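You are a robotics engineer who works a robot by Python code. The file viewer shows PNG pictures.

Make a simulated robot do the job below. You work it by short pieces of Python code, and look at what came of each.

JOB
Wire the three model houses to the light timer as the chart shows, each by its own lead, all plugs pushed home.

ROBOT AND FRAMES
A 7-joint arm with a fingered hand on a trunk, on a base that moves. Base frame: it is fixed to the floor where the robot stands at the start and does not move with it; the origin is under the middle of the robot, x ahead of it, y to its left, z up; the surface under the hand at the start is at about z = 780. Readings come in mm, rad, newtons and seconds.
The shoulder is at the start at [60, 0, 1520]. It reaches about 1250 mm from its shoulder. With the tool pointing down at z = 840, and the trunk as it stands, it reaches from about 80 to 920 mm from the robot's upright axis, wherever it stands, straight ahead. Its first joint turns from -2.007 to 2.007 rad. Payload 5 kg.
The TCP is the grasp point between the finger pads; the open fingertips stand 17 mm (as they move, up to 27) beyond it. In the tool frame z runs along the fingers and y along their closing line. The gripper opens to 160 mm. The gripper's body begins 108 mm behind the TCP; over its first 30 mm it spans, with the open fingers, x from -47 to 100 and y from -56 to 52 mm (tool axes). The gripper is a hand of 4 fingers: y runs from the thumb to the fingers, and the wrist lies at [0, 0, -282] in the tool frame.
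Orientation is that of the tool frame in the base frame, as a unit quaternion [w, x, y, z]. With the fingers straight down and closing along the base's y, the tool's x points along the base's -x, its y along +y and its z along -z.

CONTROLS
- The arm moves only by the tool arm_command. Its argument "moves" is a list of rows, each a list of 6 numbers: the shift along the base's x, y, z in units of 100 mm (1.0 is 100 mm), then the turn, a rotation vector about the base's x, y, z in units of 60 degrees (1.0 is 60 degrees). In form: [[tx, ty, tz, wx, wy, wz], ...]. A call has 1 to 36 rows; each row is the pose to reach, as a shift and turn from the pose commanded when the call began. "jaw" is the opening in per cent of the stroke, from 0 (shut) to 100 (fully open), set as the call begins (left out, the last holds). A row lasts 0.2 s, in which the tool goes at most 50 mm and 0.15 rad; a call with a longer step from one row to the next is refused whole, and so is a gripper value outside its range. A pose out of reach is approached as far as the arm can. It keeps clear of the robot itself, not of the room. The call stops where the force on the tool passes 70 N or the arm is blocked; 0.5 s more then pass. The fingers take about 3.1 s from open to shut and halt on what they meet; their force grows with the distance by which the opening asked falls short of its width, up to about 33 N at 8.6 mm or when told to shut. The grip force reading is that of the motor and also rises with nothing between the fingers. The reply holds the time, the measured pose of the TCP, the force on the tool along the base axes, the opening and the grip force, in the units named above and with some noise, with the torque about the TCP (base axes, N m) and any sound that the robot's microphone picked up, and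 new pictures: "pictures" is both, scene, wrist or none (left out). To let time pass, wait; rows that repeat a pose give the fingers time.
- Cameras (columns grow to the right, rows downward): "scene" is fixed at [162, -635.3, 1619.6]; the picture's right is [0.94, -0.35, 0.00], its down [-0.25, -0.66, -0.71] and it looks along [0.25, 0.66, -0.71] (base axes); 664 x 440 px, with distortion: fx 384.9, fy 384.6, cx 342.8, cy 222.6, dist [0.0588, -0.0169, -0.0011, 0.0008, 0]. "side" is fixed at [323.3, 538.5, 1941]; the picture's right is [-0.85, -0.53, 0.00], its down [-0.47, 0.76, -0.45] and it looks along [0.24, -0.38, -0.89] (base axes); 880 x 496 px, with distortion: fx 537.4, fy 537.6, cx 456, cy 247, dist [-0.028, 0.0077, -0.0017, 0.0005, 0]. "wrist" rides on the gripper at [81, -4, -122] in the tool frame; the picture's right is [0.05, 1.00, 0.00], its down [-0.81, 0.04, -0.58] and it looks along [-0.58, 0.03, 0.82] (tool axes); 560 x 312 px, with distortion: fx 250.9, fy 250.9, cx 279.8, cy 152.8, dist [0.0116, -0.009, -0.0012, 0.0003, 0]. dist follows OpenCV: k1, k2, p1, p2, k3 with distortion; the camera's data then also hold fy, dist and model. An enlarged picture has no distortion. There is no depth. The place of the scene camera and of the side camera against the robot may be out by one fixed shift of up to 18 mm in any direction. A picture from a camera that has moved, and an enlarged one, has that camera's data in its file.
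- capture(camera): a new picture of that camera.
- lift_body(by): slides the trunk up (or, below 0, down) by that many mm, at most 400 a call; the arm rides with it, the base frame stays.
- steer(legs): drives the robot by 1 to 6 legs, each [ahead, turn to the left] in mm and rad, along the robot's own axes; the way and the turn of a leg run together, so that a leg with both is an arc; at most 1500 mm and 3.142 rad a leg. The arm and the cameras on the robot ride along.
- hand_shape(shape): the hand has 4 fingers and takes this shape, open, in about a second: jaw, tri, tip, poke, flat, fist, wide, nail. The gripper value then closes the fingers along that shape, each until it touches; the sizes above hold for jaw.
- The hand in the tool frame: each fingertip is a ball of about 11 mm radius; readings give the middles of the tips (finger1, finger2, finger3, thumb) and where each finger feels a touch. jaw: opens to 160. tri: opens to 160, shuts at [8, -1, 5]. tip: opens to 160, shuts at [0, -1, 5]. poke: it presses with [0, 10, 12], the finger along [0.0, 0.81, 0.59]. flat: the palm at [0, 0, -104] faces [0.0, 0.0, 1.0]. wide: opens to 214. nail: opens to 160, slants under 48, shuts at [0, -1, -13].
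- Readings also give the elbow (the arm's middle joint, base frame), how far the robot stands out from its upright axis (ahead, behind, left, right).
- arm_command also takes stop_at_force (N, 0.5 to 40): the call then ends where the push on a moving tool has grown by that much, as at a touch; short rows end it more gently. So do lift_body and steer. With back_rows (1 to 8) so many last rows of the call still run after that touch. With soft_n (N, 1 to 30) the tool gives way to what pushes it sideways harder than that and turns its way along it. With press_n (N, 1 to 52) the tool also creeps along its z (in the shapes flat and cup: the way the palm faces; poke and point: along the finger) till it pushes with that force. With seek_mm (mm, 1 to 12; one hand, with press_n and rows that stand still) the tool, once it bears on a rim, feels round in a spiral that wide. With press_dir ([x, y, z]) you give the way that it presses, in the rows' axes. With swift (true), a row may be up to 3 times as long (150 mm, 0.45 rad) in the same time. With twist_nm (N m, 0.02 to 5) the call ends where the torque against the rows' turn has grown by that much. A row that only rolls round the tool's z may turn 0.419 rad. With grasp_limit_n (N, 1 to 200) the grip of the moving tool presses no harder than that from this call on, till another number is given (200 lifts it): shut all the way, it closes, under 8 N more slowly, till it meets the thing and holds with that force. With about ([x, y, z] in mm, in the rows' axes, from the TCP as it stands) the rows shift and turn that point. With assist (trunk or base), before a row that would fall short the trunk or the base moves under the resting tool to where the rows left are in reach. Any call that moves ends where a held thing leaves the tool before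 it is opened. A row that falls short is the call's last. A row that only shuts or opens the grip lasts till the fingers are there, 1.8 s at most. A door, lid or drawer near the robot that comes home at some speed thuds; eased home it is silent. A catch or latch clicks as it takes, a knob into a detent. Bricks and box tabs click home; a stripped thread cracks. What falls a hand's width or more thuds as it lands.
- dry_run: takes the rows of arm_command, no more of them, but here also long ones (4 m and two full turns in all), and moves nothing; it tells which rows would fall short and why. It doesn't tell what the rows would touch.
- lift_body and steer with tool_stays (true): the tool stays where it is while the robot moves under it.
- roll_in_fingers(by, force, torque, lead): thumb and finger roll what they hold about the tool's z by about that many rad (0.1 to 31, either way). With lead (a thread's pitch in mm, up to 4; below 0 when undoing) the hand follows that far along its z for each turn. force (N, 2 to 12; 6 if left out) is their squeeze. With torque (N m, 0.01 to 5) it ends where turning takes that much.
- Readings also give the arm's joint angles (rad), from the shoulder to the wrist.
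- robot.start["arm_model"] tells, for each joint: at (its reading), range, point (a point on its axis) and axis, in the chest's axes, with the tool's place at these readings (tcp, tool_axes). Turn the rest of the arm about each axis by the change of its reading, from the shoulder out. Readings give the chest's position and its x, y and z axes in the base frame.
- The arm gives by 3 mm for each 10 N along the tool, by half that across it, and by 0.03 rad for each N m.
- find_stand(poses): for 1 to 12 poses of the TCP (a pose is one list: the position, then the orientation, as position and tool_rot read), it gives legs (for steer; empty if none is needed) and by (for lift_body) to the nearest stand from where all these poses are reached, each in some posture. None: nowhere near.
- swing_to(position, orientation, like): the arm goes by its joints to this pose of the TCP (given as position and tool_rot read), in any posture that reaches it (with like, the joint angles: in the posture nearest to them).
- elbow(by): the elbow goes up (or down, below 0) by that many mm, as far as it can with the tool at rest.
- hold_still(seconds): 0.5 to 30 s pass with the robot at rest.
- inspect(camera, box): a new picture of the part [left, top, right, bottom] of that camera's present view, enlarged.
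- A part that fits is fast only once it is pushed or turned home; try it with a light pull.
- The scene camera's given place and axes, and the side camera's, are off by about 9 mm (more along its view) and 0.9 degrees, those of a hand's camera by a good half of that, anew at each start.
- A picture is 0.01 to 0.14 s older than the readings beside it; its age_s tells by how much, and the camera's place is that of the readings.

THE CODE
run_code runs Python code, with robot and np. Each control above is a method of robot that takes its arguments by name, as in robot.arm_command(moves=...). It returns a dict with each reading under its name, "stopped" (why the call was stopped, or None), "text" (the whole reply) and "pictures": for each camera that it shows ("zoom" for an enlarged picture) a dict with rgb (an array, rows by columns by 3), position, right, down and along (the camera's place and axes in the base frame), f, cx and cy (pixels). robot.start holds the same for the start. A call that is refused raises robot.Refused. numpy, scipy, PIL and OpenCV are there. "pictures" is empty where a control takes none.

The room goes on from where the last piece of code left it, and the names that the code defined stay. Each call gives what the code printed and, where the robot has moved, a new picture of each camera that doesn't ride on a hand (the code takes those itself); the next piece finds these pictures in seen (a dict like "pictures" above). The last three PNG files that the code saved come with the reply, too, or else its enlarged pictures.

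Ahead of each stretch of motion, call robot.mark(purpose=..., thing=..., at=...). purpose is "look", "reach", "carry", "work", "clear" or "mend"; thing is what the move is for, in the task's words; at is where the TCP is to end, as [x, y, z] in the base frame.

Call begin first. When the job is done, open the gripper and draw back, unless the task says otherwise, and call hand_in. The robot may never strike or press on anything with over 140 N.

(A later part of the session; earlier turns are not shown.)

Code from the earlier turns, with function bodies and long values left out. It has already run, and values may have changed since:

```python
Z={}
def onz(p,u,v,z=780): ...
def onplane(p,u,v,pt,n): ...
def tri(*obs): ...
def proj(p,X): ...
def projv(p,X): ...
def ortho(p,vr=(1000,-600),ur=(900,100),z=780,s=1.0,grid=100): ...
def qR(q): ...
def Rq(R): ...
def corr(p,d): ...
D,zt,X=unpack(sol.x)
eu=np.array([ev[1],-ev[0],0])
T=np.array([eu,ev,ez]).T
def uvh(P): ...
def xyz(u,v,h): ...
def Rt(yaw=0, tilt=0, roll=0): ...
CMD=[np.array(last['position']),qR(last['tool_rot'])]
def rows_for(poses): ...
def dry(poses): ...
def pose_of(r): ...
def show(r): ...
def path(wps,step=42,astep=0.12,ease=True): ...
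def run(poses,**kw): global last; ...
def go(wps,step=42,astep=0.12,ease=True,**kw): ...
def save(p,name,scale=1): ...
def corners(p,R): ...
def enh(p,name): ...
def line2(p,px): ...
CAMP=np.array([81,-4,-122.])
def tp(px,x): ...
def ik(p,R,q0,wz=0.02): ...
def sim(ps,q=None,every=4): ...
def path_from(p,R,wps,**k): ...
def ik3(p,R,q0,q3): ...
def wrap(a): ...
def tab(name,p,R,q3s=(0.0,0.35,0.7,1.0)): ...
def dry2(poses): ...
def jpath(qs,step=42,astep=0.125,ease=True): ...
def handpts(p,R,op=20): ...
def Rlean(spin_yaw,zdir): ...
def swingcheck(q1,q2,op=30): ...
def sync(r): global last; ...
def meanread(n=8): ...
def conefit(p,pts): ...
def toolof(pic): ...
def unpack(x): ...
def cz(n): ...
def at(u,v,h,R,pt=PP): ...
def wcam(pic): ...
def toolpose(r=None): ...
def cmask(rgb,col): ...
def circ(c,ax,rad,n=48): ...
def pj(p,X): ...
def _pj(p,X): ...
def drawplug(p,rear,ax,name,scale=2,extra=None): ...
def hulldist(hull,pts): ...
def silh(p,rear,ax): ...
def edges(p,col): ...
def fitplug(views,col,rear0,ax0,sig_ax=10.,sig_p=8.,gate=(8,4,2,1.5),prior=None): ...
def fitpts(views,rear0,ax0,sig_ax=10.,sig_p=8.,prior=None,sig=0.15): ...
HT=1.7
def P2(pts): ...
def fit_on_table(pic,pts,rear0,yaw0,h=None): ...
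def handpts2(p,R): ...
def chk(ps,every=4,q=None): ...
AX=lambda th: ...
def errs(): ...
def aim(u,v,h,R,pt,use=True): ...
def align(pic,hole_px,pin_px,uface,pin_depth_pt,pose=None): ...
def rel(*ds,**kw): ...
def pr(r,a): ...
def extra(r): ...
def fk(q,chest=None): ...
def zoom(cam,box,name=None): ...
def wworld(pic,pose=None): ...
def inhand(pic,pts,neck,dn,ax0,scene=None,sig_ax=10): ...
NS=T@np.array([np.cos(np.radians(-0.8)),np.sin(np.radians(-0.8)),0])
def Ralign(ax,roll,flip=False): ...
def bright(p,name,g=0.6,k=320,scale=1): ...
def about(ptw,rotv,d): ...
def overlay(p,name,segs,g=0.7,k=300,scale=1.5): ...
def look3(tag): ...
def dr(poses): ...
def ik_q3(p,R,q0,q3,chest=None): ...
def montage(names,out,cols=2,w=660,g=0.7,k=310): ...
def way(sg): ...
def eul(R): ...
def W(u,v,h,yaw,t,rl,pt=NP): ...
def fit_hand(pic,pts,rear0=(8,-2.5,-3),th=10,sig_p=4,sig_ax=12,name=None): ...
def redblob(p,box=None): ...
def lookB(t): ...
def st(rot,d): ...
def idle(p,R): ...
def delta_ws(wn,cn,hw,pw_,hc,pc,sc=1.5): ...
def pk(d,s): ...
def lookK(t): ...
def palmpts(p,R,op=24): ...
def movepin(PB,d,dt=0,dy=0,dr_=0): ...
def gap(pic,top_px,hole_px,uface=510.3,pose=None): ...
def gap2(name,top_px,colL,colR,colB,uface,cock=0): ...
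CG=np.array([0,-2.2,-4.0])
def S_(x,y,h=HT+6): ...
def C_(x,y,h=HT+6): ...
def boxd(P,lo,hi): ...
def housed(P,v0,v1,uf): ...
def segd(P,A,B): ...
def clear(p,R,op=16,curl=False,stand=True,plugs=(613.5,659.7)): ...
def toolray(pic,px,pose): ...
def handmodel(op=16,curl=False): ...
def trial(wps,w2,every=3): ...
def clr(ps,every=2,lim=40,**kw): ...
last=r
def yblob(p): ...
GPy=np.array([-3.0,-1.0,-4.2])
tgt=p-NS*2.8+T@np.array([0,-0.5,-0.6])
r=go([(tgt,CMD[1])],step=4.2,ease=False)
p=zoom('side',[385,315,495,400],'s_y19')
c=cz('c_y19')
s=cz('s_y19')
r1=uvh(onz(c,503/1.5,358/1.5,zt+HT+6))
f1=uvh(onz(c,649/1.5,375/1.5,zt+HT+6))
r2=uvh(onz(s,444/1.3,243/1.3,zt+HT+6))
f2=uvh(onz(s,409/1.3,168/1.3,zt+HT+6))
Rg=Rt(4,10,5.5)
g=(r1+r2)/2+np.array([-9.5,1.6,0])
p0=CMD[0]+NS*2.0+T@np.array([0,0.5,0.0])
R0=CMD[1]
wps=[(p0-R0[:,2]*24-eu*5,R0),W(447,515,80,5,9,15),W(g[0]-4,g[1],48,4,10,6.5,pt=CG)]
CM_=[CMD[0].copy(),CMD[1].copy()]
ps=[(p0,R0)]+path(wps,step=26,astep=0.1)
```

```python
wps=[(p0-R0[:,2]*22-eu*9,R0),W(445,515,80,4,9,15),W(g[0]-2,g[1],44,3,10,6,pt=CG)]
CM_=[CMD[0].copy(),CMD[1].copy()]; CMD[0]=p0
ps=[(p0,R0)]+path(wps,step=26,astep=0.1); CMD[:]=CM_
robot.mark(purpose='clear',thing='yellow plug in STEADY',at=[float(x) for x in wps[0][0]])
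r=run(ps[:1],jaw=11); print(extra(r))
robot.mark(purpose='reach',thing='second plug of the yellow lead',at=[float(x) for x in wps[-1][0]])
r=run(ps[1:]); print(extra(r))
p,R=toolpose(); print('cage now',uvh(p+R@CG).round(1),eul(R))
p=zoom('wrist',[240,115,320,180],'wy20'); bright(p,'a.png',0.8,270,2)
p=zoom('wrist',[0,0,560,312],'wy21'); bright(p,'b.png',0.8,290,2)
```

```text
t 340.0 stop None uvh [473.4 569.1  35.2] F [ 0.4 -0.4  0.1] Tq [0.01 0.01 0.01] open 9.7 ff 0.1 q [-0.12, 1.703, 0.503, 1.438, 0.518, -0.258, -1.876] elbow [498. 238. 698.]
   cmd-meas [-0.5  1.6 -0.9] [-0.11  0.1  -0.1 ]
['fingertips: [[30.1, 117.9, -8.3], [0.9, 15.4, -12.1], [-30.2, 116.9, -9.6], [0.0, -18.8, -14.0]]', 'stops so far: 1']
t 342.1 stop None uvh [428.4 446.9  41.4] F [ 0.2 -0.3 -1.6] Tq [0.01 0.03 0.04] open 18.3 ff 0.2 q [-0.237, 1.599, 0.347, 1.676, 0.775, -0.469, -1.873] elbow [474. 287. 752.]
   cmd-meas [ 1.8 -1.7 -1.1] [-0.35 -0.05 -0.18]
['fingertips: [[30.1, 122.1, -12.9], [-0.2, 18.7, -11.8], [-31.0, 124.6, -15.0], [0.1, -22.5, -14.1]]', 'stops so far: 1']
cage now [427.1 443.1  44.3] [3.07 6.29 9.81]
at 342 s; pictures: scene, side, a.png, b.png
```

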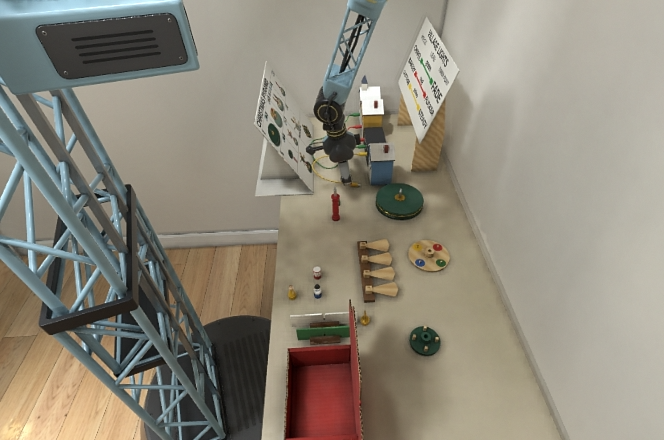

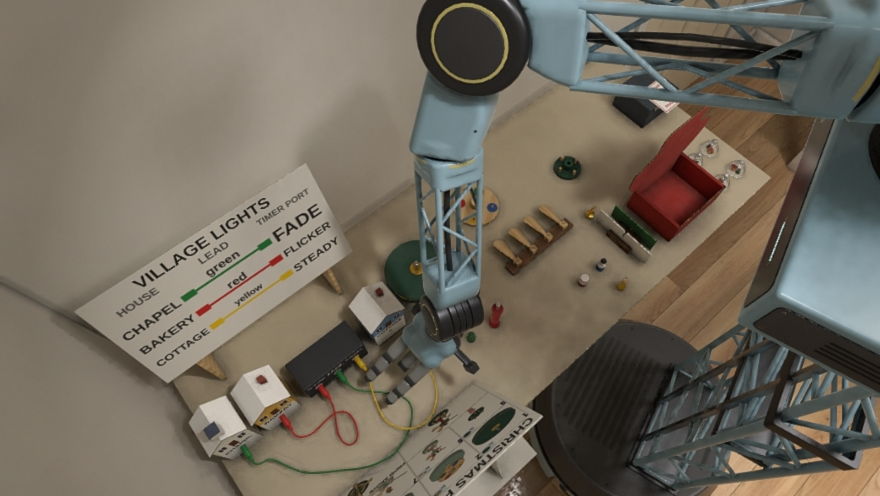

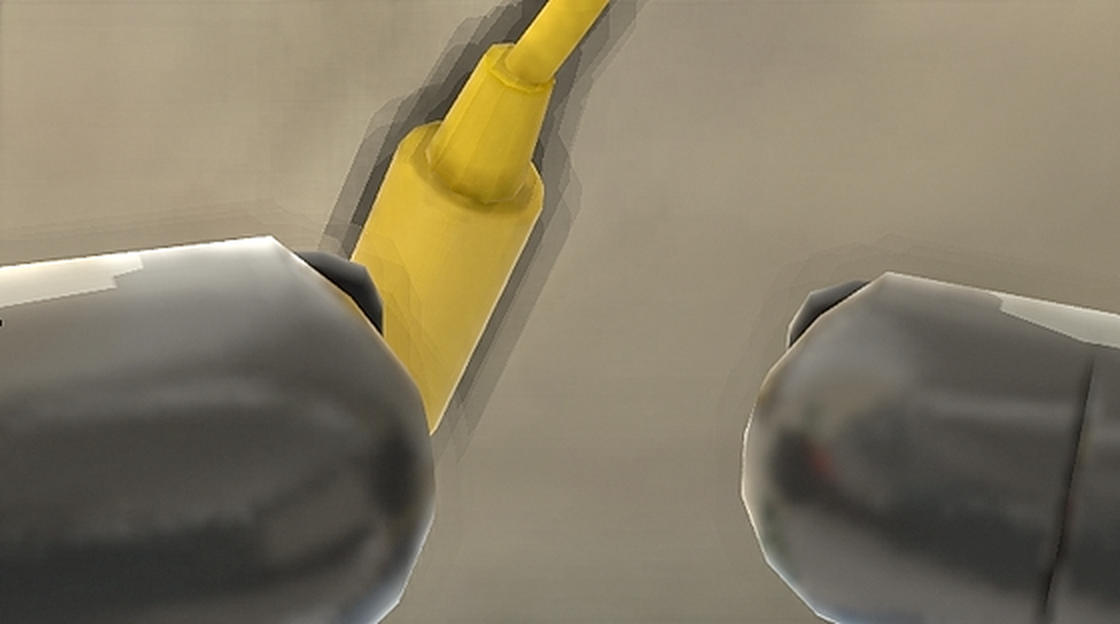

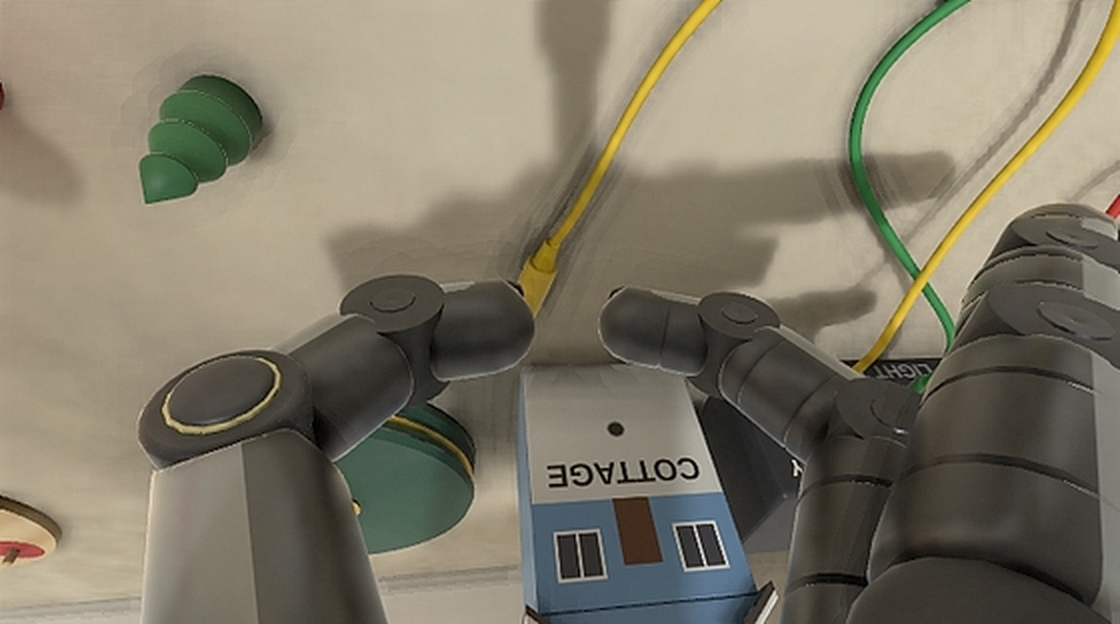

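```python
pts=[(399,147),(380,195),(352,258),(415,128),(541,180),(542,212),(510,280),(470,358),(433,433),(532,163)]
rear,ax,w=fit_on_table(Z['wy20'],pts,(441,441),-15)
drawplug(w,rear,ax,'a.png')
Hc=onplane(wworld(Z['wy21']),*P2((616,429)),xyz(509.3,0,0),eu); print('cottage hole',uvh(Hc).round(1))
```

```text
rear [441.8 441.9   7.6] yaw -15.8 res 1.1
cottage hole [509.3 476.   36.2]
at 342 s; pictures: a.png
```

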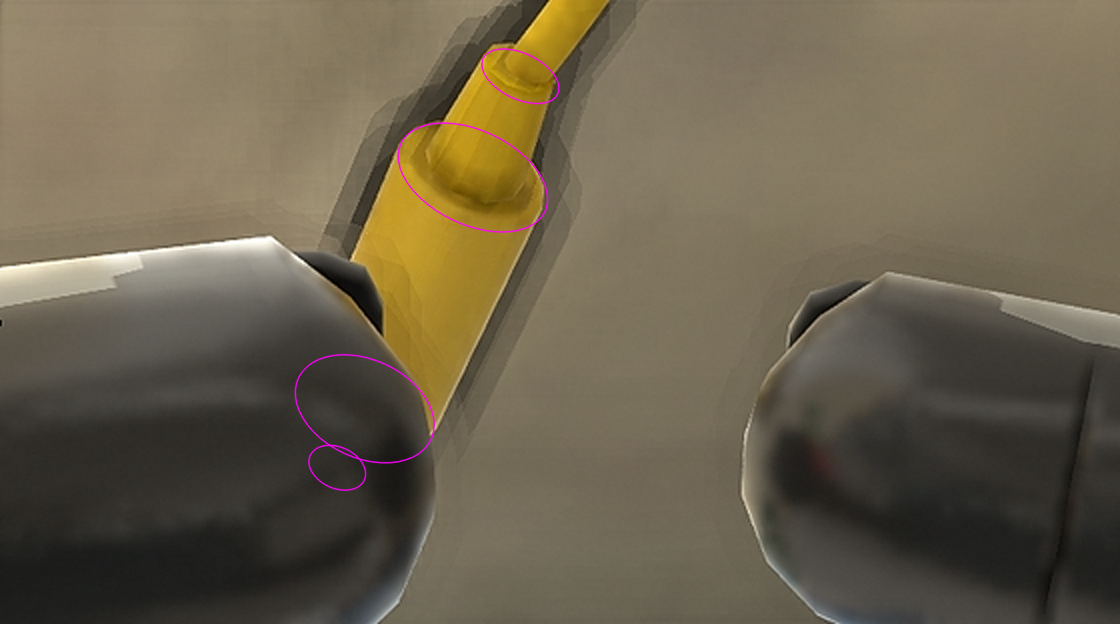

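```python
Rg=Rt(2,10,5.5)
pg,Rg_=aim(431.9,443.1,HT+7.2,Rg,CG)
pg=pg+T@np.array([-0.7,0.7,0.5])
ps=path([(pg+T@np.array([0,0,13.]),Rg_),(pg,Rg_)],step=11)
robot.mark(purpose='reach',thing='second plug of the yellow lead',at=[float(x) for x in pg])
r=run(ps); print(extra(r))
p,R=toolpose(); print('cage now',uvh(p+R@CG).round(1),eul(R),'shoulder in tool',(R.T@(rear-p)).round(1))
p=zoom('wrist',[225,120,335,205],'wy22'); bright(p,'a.png',0.8,290,2)
p=zoom('side',[345,335,425,405],'s_y22'); bright(p,'b.png',0.7,300,1.3)
```

```text
t 343.6 stop None uvh [435.1 444.5   6.1] F [0.3 0.3 1.3] Tq [ 0.14 -0.04 -0.02] open 18.3 ff 0.2 q [-0.264, 1.653, 0.326, 1.592, 0.813, -0.452, -1.89] elbow [468. 292. 719.]
   cmd-meas [-0.7  1.2 -0.7] [-0.19  0.14 -0.13]
['fingertips: [[30.1, 122.1, -12.9], [-0.2, 18.7, -11.8], [-29.9, 125.6, -16.0], [0.1, -22.5, -14.1]]', 'stops so far: 1']
cage now [434.5 443.   10.1] [ 2.1   5.41 10.3 ] shoulder in tool [-6.7 -3.8 -0.4]
at 344 s; pictures: scene, side, a.png, b.png
```

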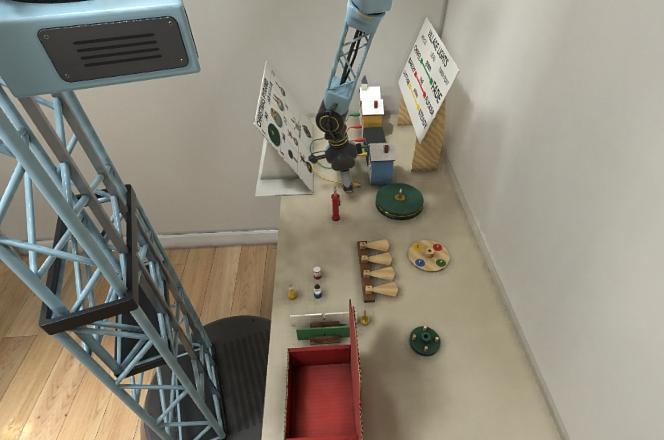

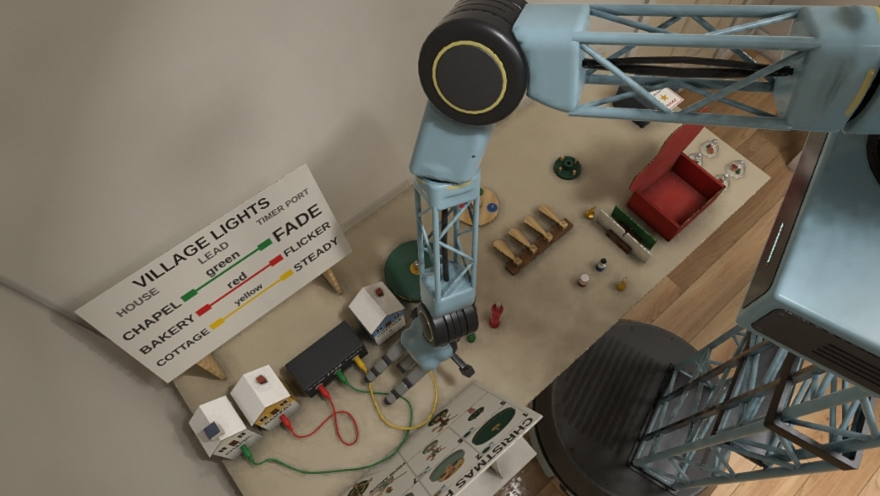

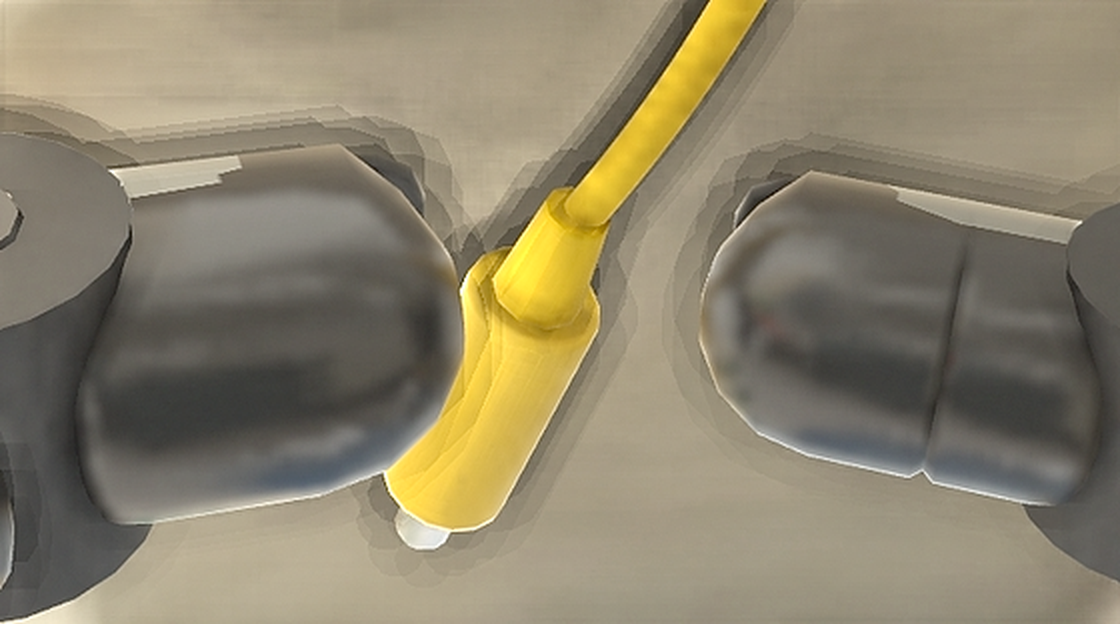

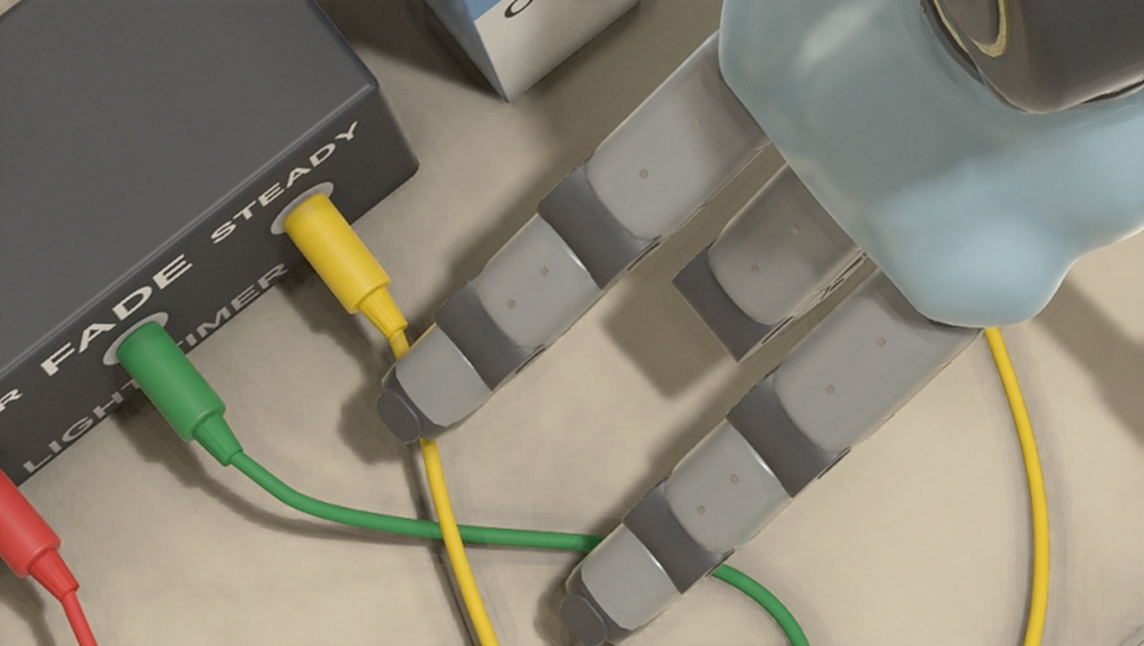

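```python
p1=CMD[0]+T@np.array([-2.4,-2.0,-1.4]); p2=CMD[0]+T@np.array([-2.6,-2.2,-2.8])
robot.mark(purpose='reach',thing='second plug of the yellow lead',at=[float(x) for x in p2])
r=run([(p1,CMD[1]),(p2,CMD[1])]); print(extra(r))
p,R=toolpose(); print('cage now',uvh(p+R@CG).round(1),eul(R),'shoulder in tool',(R.T@(rear-p)).round(1))
p=zoom('wrist',[225,120,335,205],'wy23'); bright(p,'a.png',0.8,290,2)
p=zoom('side',[345,335,425,405],'s_y23'); bright(p,'b.png',0.7,300,1.3)
```

```text
t 344.3 stop None uvh [430.8 443.1   4.7] F [-0.2  0.4  1.3] Tq [ 0.08 -0.01  0.05] open 18.3 ff 0.0 q [-0.262, 1.658, 0.328, 1.595, 0.806, -0.457, -1.885] elbow [467. 293. 720.]
   cmd-meas [ 0.9  0.4 -2.1] [-0.09  0.01 -0.13]
['fingertips: [[30.1, 122.1, -12.9], [-0.2, 18.7, -11.8], [-29.9, 125.5, -15.1], [0.1, -22.5, -14.1]]', 'stops so far: 1']
cage now [430.6 441.1   8.3] [ 2.08  5.32 10.2 ] shoulder in tool [-10.9  -1.9  -1.3]
at 344 s; pictures: scene, side, a.png, b.png
```

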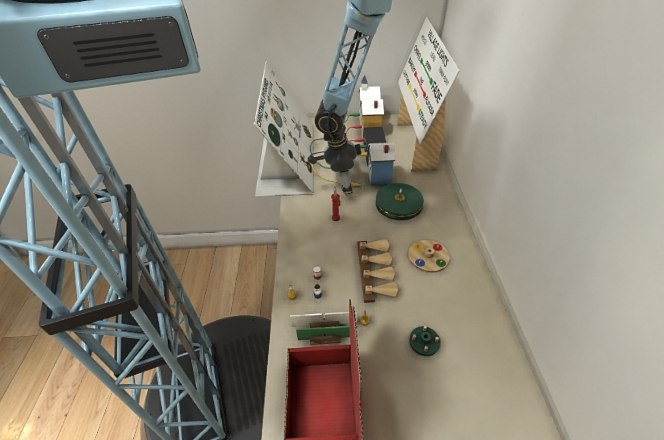

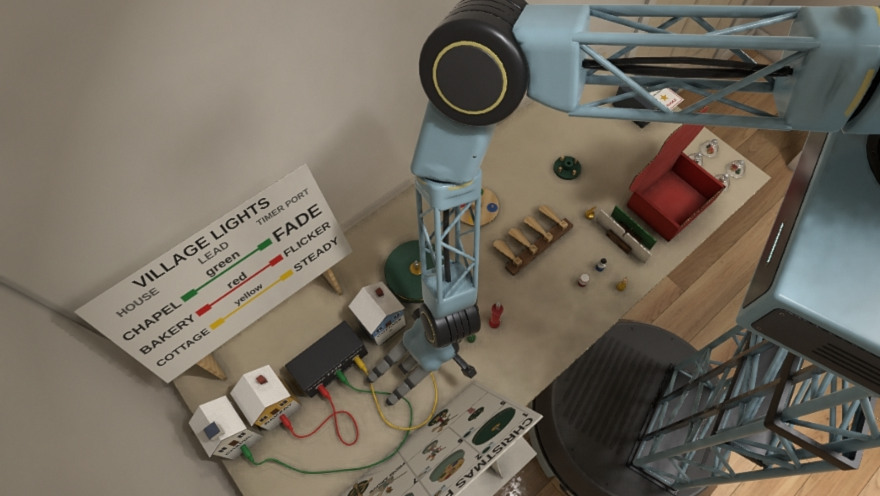

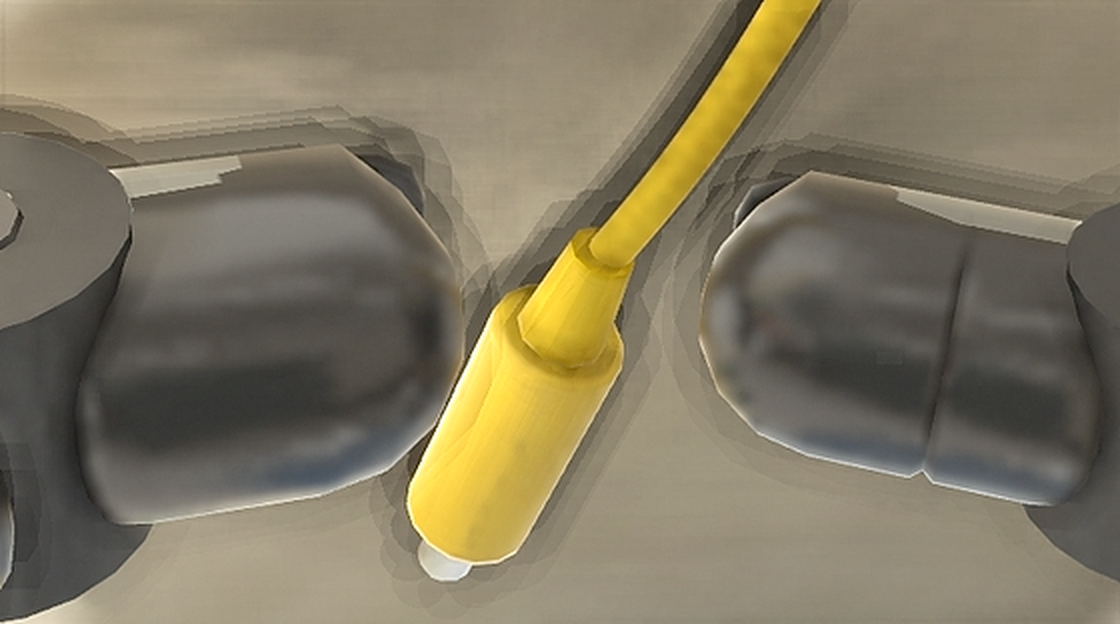

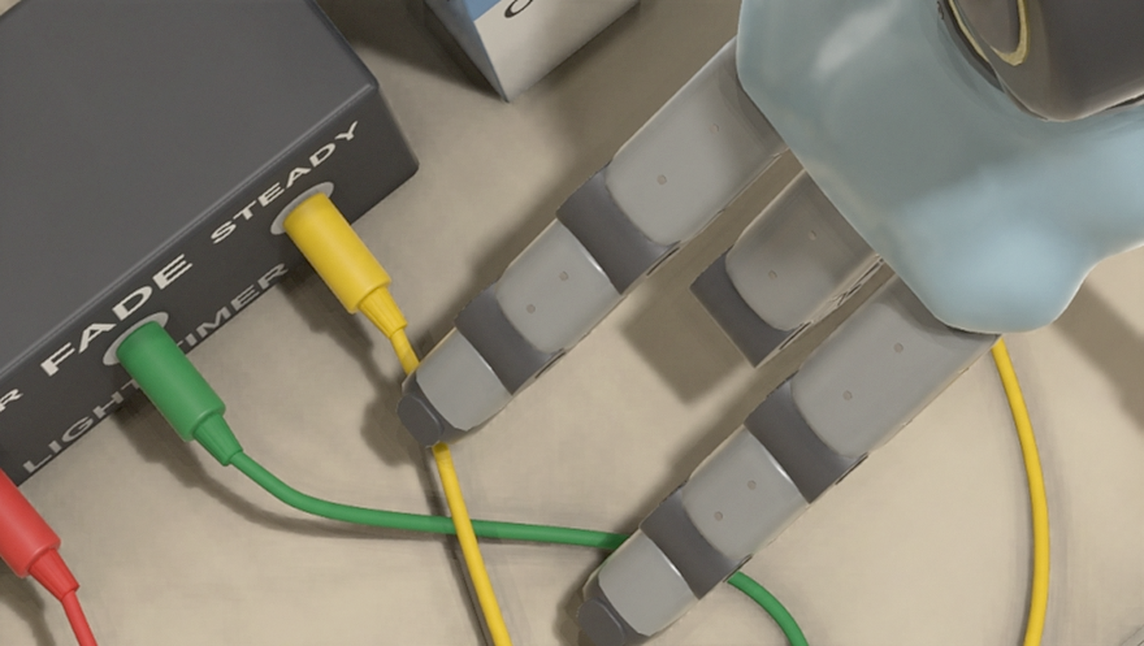

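```python
p1=CMD[0]+T@np.array([0.4,0,-0.3])
r=run([(p1,CMD[1])]*2,press_n=4,press_dir=[0,0,-1]); print(extra(r))
p,R=toolpose(); print('cage now',uvh(p+R@CG).round(1),eul(R),'shoulder in tool',(R.T@(rear-p)).round(1))
p=zoom('wrist',[225,120,335,205],'wy24'); bright(p,'a.png',0.8,290,2)
if r['touch'][3] is not None or r['touch'][1] is not None:
    r=run([(CMD[0],CMD[1])]*4,jaw=0,grasp_limit_n=14,press_n=4,press_dir=[0,0,-1]); print(extra(r))
    p=zoom('wrist',[225,135,335,225],'wy25'); bright(p,'b.png',0.8,290,2)
    p=zoom('side',[345,335,425,405],'s_y25'); bright(p,'c.png',0.7,300,1.3)
```

```text
t 345.1 stop None uvh [431.  441.5   2. ] F [0.6 0.1 0.4] Tq [ 0.09 -0.01 -0.05] open 18.3 ff 0.0 q [-0.264, 1.662, 0.326, 1.59, 0.806, -0.456, -1.883] elbow [466. 296. 719.]
   cmd-meas [0. 0. 0.] [0. 0. 0.]
['fingertips: [[30.1, 122.1, -12.9], [-0.2, 18.7, -11.8], [-29.9, 125.5, -15.1], [0.1, -22.5, -14.1]]', 'stops so far: 1']
cage now [430.8 440.1   5.8] [ 2.04  5.29 10.21] shoulder in tool [-11.2  -0.6  -3.7]
Traceback (most recent call last):
  File "code233", line 5, in <module>
    if r['touch'][3] is not None or r['touch'][1] is not None:
       ~^^^^^^^^^
KeyError: 'touch'
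at 345 s; pictures: scene, side, a.png
```

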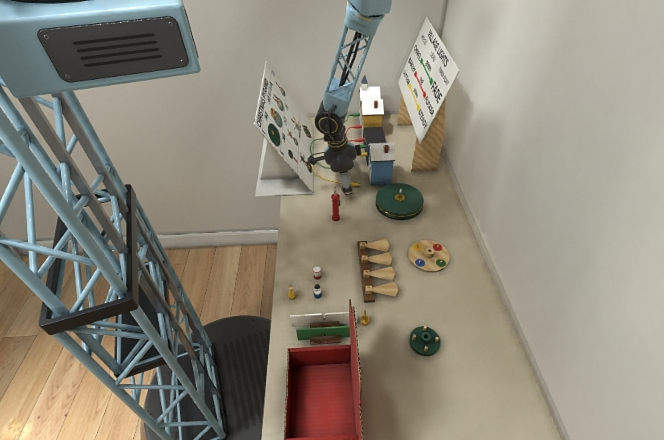

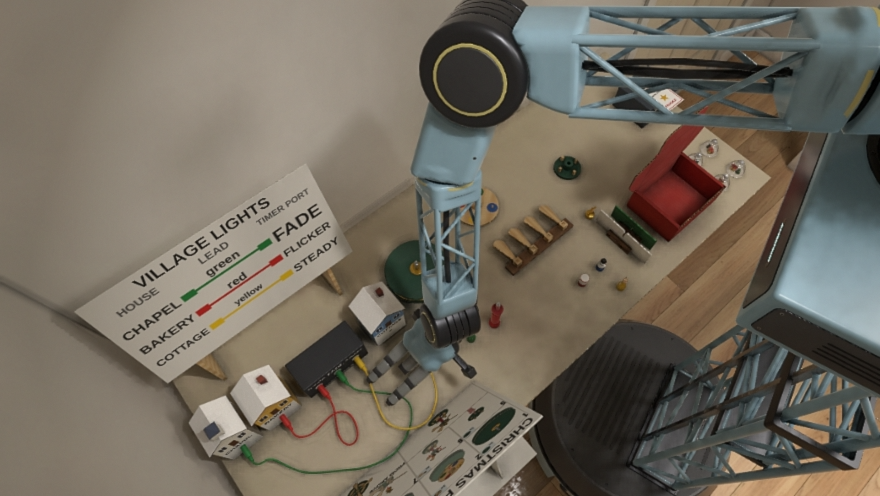

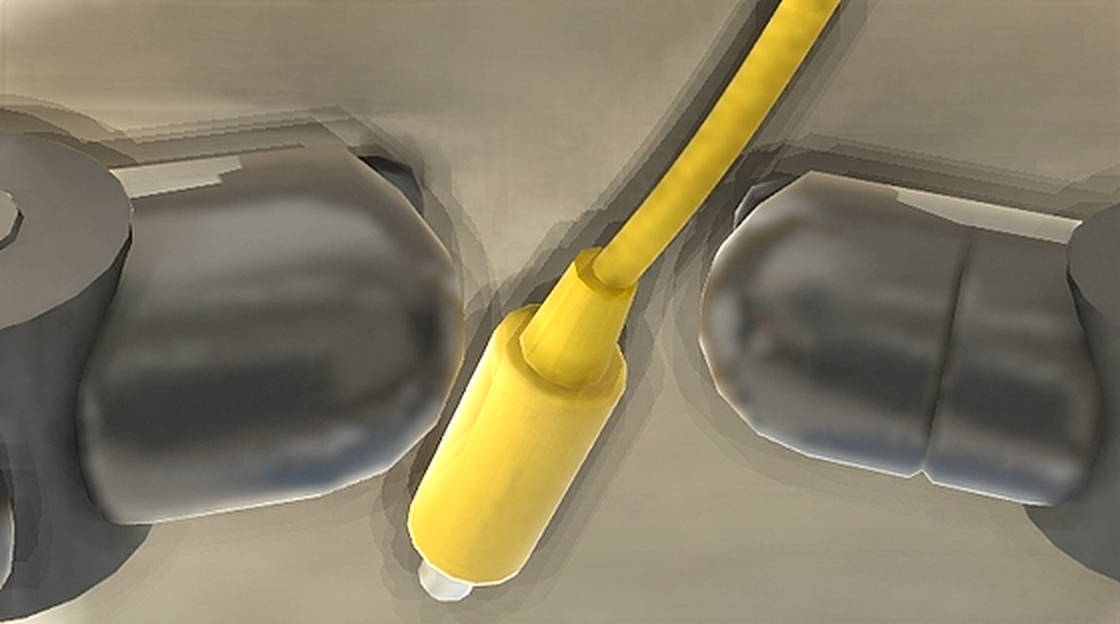

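```python
r=run([(CMD[0],CMD[1])]*4,jaw=0,grasp_limit_n=12,press_n=3,press_dir=[0,0,-1]); print(extra(r))
p,R=toolpose(); print('cage now',uvh(p+R@CG).round(1),eul(R))
p=zoom('wrist',[225,135,335,225],'wy25'); bright(p,'a.png',0.8,290,2)
p=zoom('side',[345,335,425,405],'s_y25'); bright(p,'b.png',0.7,300,1.3)
```

```text
t 347.6 stop None uvh [431.3 443.3   1.6] F [-0.6 -0.1  2.9] Tq [ 0.19  0.09 -0.06] open 0.0 ff 11.9 q [-0.26, 1.663, 0.328, 1.59, 0.801, -0.454, -1.881] elbow [469. 292. 717.]
   cmd-meas [0. 0. 0.] [0. 0. 0.]
['mean force: [0.35, 0.92, 2.75]', 'fingertips: [[30.0, 111.9, -4.7], [0.4, 6.8, -11.6], [-29.9, 99.2, 2.6], [-0.1, -12.5, -13.7]]', 'touch: [[32.9, 110.9, 5.2], [-3.1, 0.4, -4.6], -, [-4.1, -4.8, -5.1]]', 'stops so far: 1']
cage now [430.8 441.    5.5] [ 2.01  5.5  10.06]
at 348 s; pictures: scene, side, a.png, b.png
```

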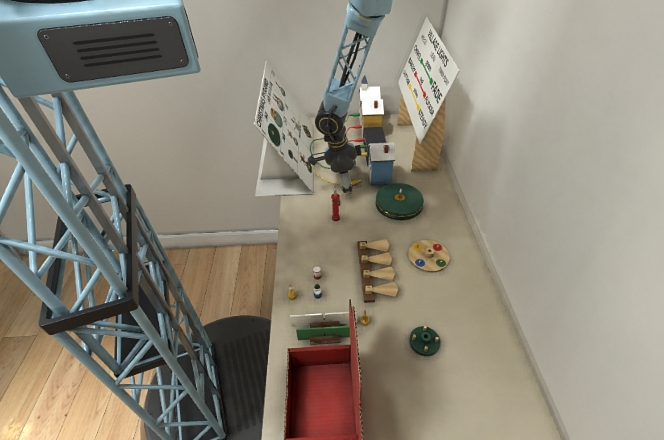

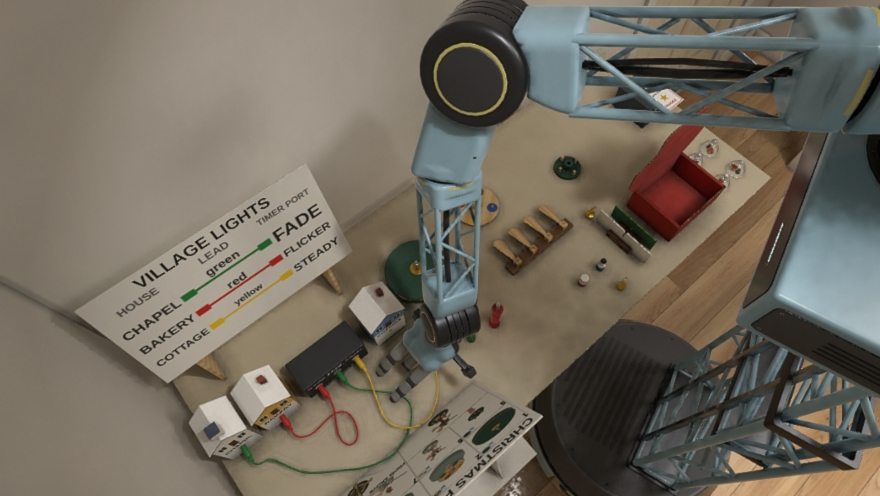

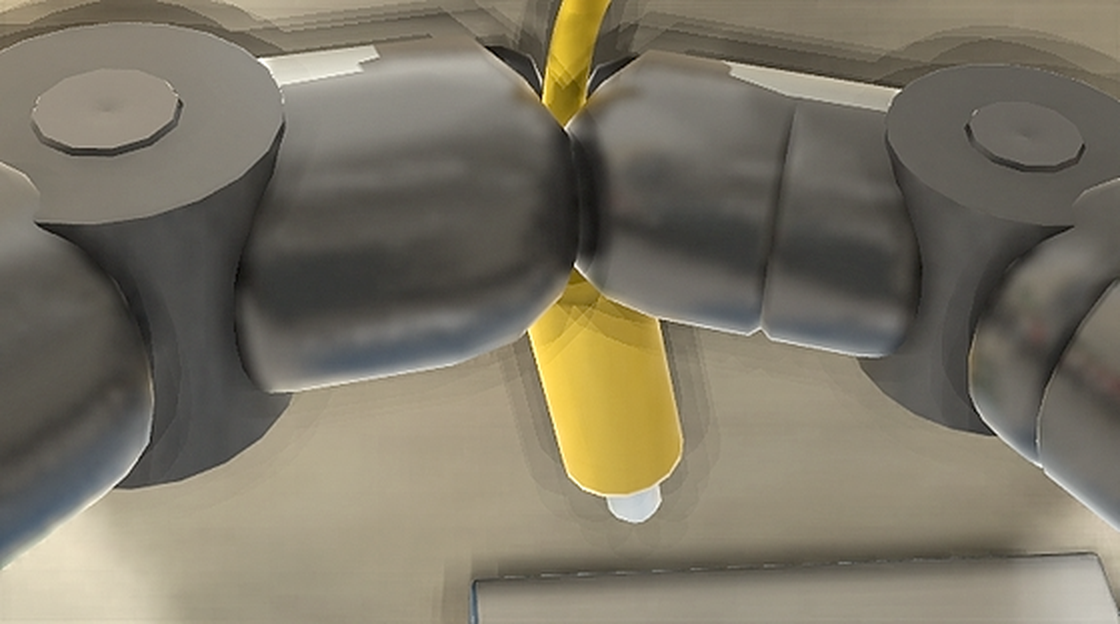

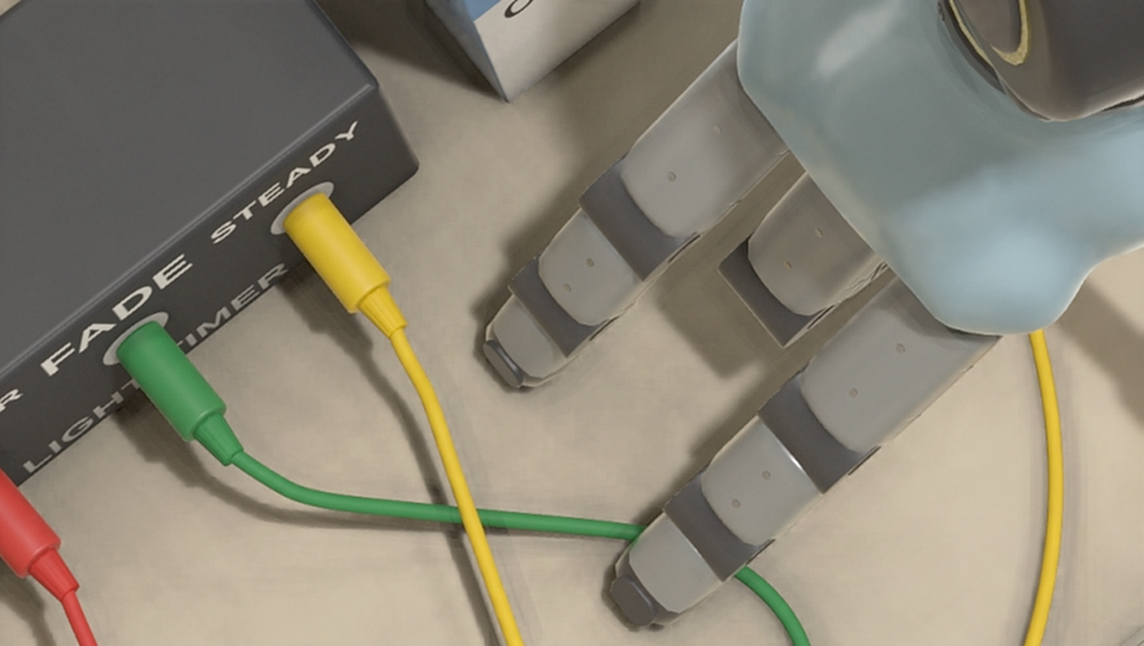

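```python
p=zoom('wrist',[255,165,325,225],'wy26'); bright(p,'a.png',0.8,290,2)
p=zoom('scene',[335,168,365,192],'c_y26'); bright(p,'b.png',0.7,300,1.5)
```

```text
at 348 s; pictures: a.png, b.png
```

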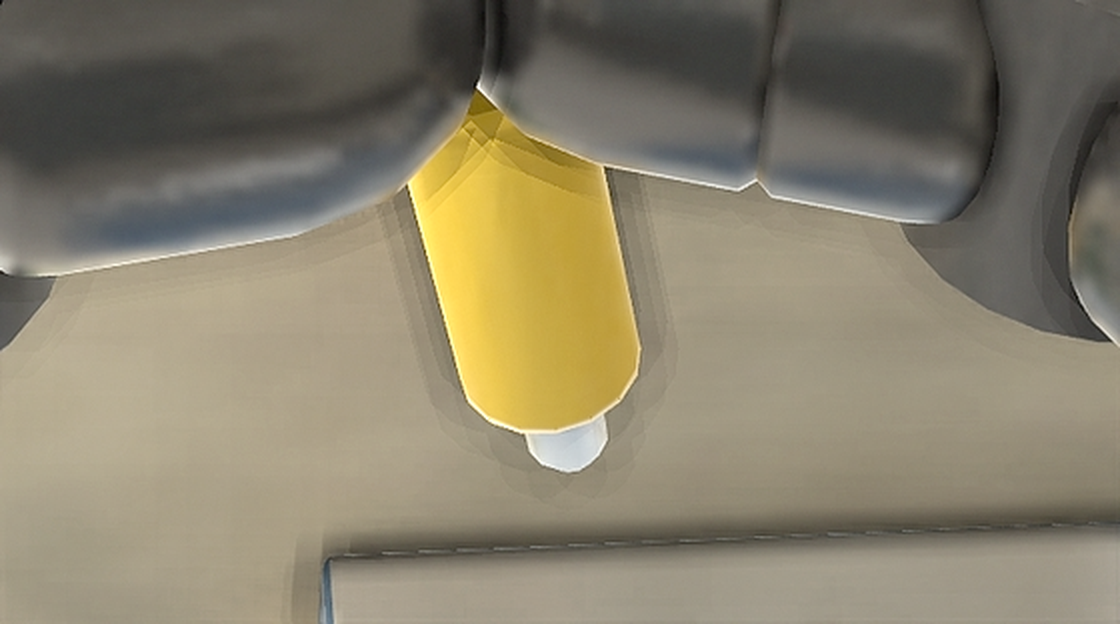

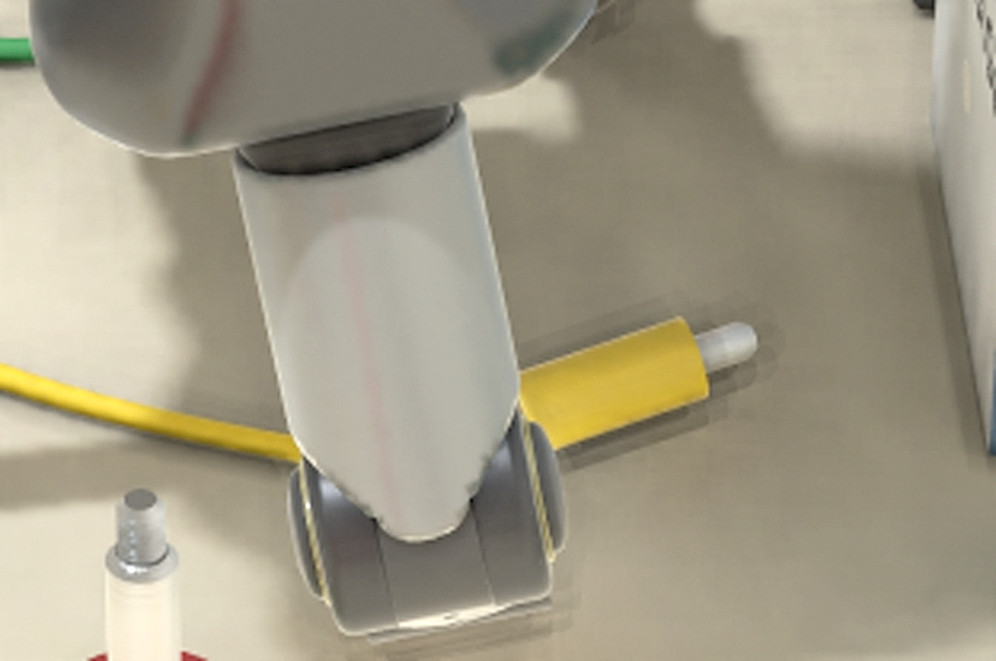

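```python
p,R=toolpose(); w=wworld(Z['wy26']); c_=cz('c_y26')
pts=[(409,188),(438,295),(468,398),(492,422),(525,432),(560,431),(592,418),(620,398),(639,360),(622,255),(605,168)]
re_,ax_=fit_hand(Z['wy26'],pts,rear0=(-14,1,0),th=3,sig_p=2,name='a.png')
Pn,res=tri((w,*P2((567,432))),(c_,738/1.5,341/1.5)); print('pin ball',(R.T@(Pn-p)).round(1),res, 'scaled fit', (CAMP+0.967*(re_+ax_*33.5-CAMP)).round(1))
PB2=R.T@(Pn-p); GP2=np.array([-3.0,-1.8,-4.3]); AX2_=(PB2-GP2)/np.linalg.norm(PB2-GP2); print('skew',np.degrees(np.arcsin(AX2_[1])),'theta',np.degrees(np.arcsin(AX2_[2])))
HC=xyz(509.3,476.3,36.3)
out=[]
for rl in (14,18,22,26,30,34,38,42):
    for yw in range(-14,5,2):
        for tl in range(-2,16,1):
            R=Rt(yw,tl,rl); p=HC+NS*0.5-R@PB2
            d=clear(p,R,op=0,curl=True,plugs=(567.5,613.5)); m=min(d.values())
            if m>=1: out.append((float(round(np.degrees(np.arccos((R@AX2_)@NS)),1)),rl,yw,tl,{k:v for k,v in d.items() if v<8}))
for o in sorted(out,key=lambda o:o[0])[:12]: print(o)
```

```text
rear [-14.4  -0.   -1.6] theta 2.1 skew 12.7 z at x=-3 -2.0 tip [-49.5   7.9  -0.2] res 0.5
pin ball [-44.3   6.6  -1.7] [0.8312057750497182, 0.8312057750492937] scaled fit [-42.8   6.9  -4.3]
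skew 11.47500051193215 theta 3.511189299985171
(12.2, 18, 0, 4, {'timer': 3.0, 'cottage': 2.0, 'plug567': 3.0})
(12.2, 22, 0, 4, {'timer': 3.0, 'cottage': 1.0})
(12.2, 26, 0, 4, {'timer': 3.0, 'cottage': 1.0})
(12.2, 26, 0, 5, {'timer': 3.0, 'cottage': 2.0})
(12.2, 30, 0, 5, {'timer': 3.0, 'cottage': 2.0})
(12.2, 34, 0, 5, {'table': 5.0, 'timer': 3.0, 'cottage': 1.0})
(12.3, 18, 0, 3, {'timer': 3.0, 'cottage': 1.0, 'plug567': 3.0})
(12.3, 18, 0, 5, {'timer': 3.0, 'cottage': 3.0, 'plug567': 3.0})
(12.3, 22, 0, 5, {'timer': 3.0, 'cottage': 3.0})
(12.3, 30, 0, 6, {'timer': 3.0, 'cottage': 2.0})
(12.3, 34, 0, 6, {'table': 5.0, 'timer': 3.0, 'cottage': 1.0})
(12.3, 38, 0, 6, {'table': 2.0, 'timer': 4.0, 'cottage': 1.0})
at 348 s; pictures: a.png
```

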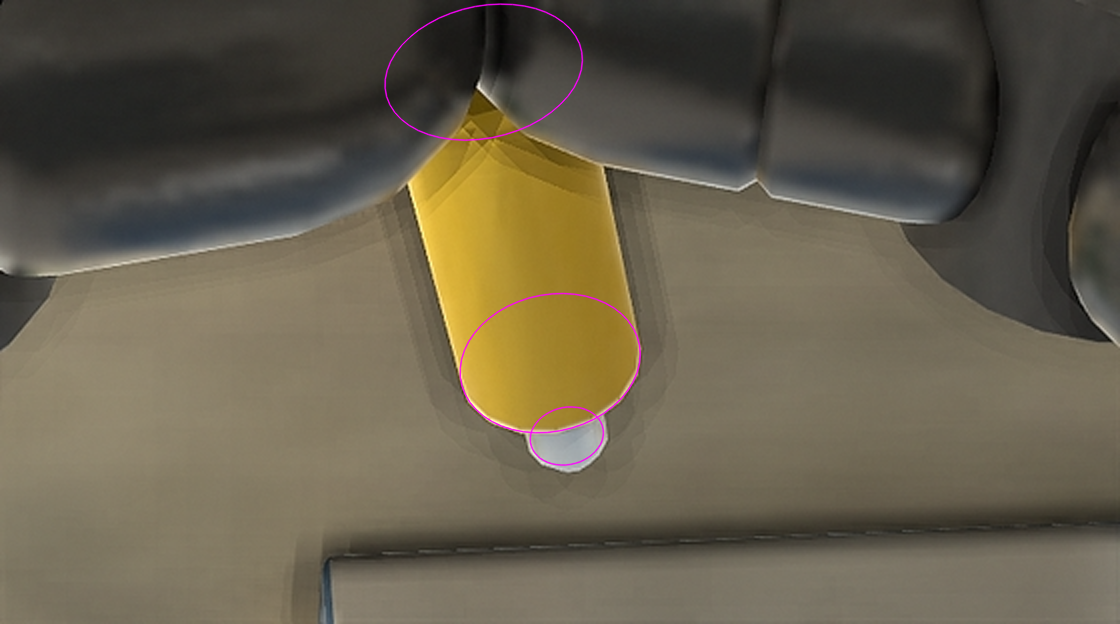

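```python
PB2=np.array([-43.8,6.7,-2.6])
Re=Rt(-0.3,5,22)
pre=(HC-NS*12.5-Re@PB2,Re)
p0,R0=CMD
lift=[(p0+np.array([0,0,z]),R0) for z in (6,14)]
CM_=[CMD[0].copy(),CMD[1].copy()]; CMD[0]=lift[-1][0]
ps=lift+path([W(438,449,33,1,8,13),(pre[0]+T@np.array([-5,-5,3.]),Rt(0,5.5,21)),pre],step=13,astep=0.08); CMD[:]=CM_
clr(ps,every=1,lim=12,op=0,curl=True,plugs=(567.5,613.5)); chk(ps,every=4); print(dr(ps).split('\n')[0])
robot.mark(purpose='carry',thing='yellow lead plug to the COTTAGE socket',at=[float(x) for x in ps[-1][0]])
r=run(ps); print(extra(r))
p=zoom('wrist',[260,185,320,225],'wy27'); bright(p,'a.png',0.8,280,2)
p=zoom('scene',[345,156,380,184],'c_y27'); bright(p,'b.png',0.7,300,1.5)
p=zoom('side',[345,310,425,385],'s_y27'); bright(p,'c.png',0.7,300,1.3)
```

```text
0 [431. 443.   8.] {'table': -6.0}
1 [431. 443.  16.] {'table': 2.0}
2 [433. 445.  21.] {'table': 11.0}
6 [451. 470.  30.] {'plug567': 11.0}
7 [453. 473.  28.] {'plug567': 9.0}
0 [431. 443.   8.] [-0.25  1.64  0.33  1.62  0.8  -0.46 -1.88] 0.0 u 308.0 466.0 elb [471. 292. 721.]
4 [441. 455.  31.] [-0.04  1.66  0.46  1.68  0.53 -0.47 -1.82] 0.0 u 324.0 480.0 elb [517. 203. 713.]
7 [453. 473.  28.] [ 0.07  1.72  0.53  1.64  0.39 -0.41 -1.82] 0.0 u 341.0 495.0 elb [528. 151. 684.]
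every row is in reach
t 349.7 stop None uvh [454.6 471.6  26.4] F [-0.2  0.4 -0.7] Tq [ 0.02  0.01 -0.03] open 0.0 ff 11.6 q [0.052, 1.724, 0.511, 1.618, 0.374, -0.4, -1.784] elbow [524. 159. 691.]
   cmd-meas [-1.2  1.3  1.4] [ 0.36  0.02 -0.11]
['fingertips: [[30.4, 107.7, -1.7], [0.4, 6.8, -11.6], [-30.2, 94.0, 4.7], [-0.1, -12.5, -13.7]]', 'touch: [-, [-3.7, -0.1, -5.7], -, [-3.7, -4.3, -4.4]]', 'stops so far: 1']
at 350 s; pictures: scene, side, a.png, b.png, c.png
```

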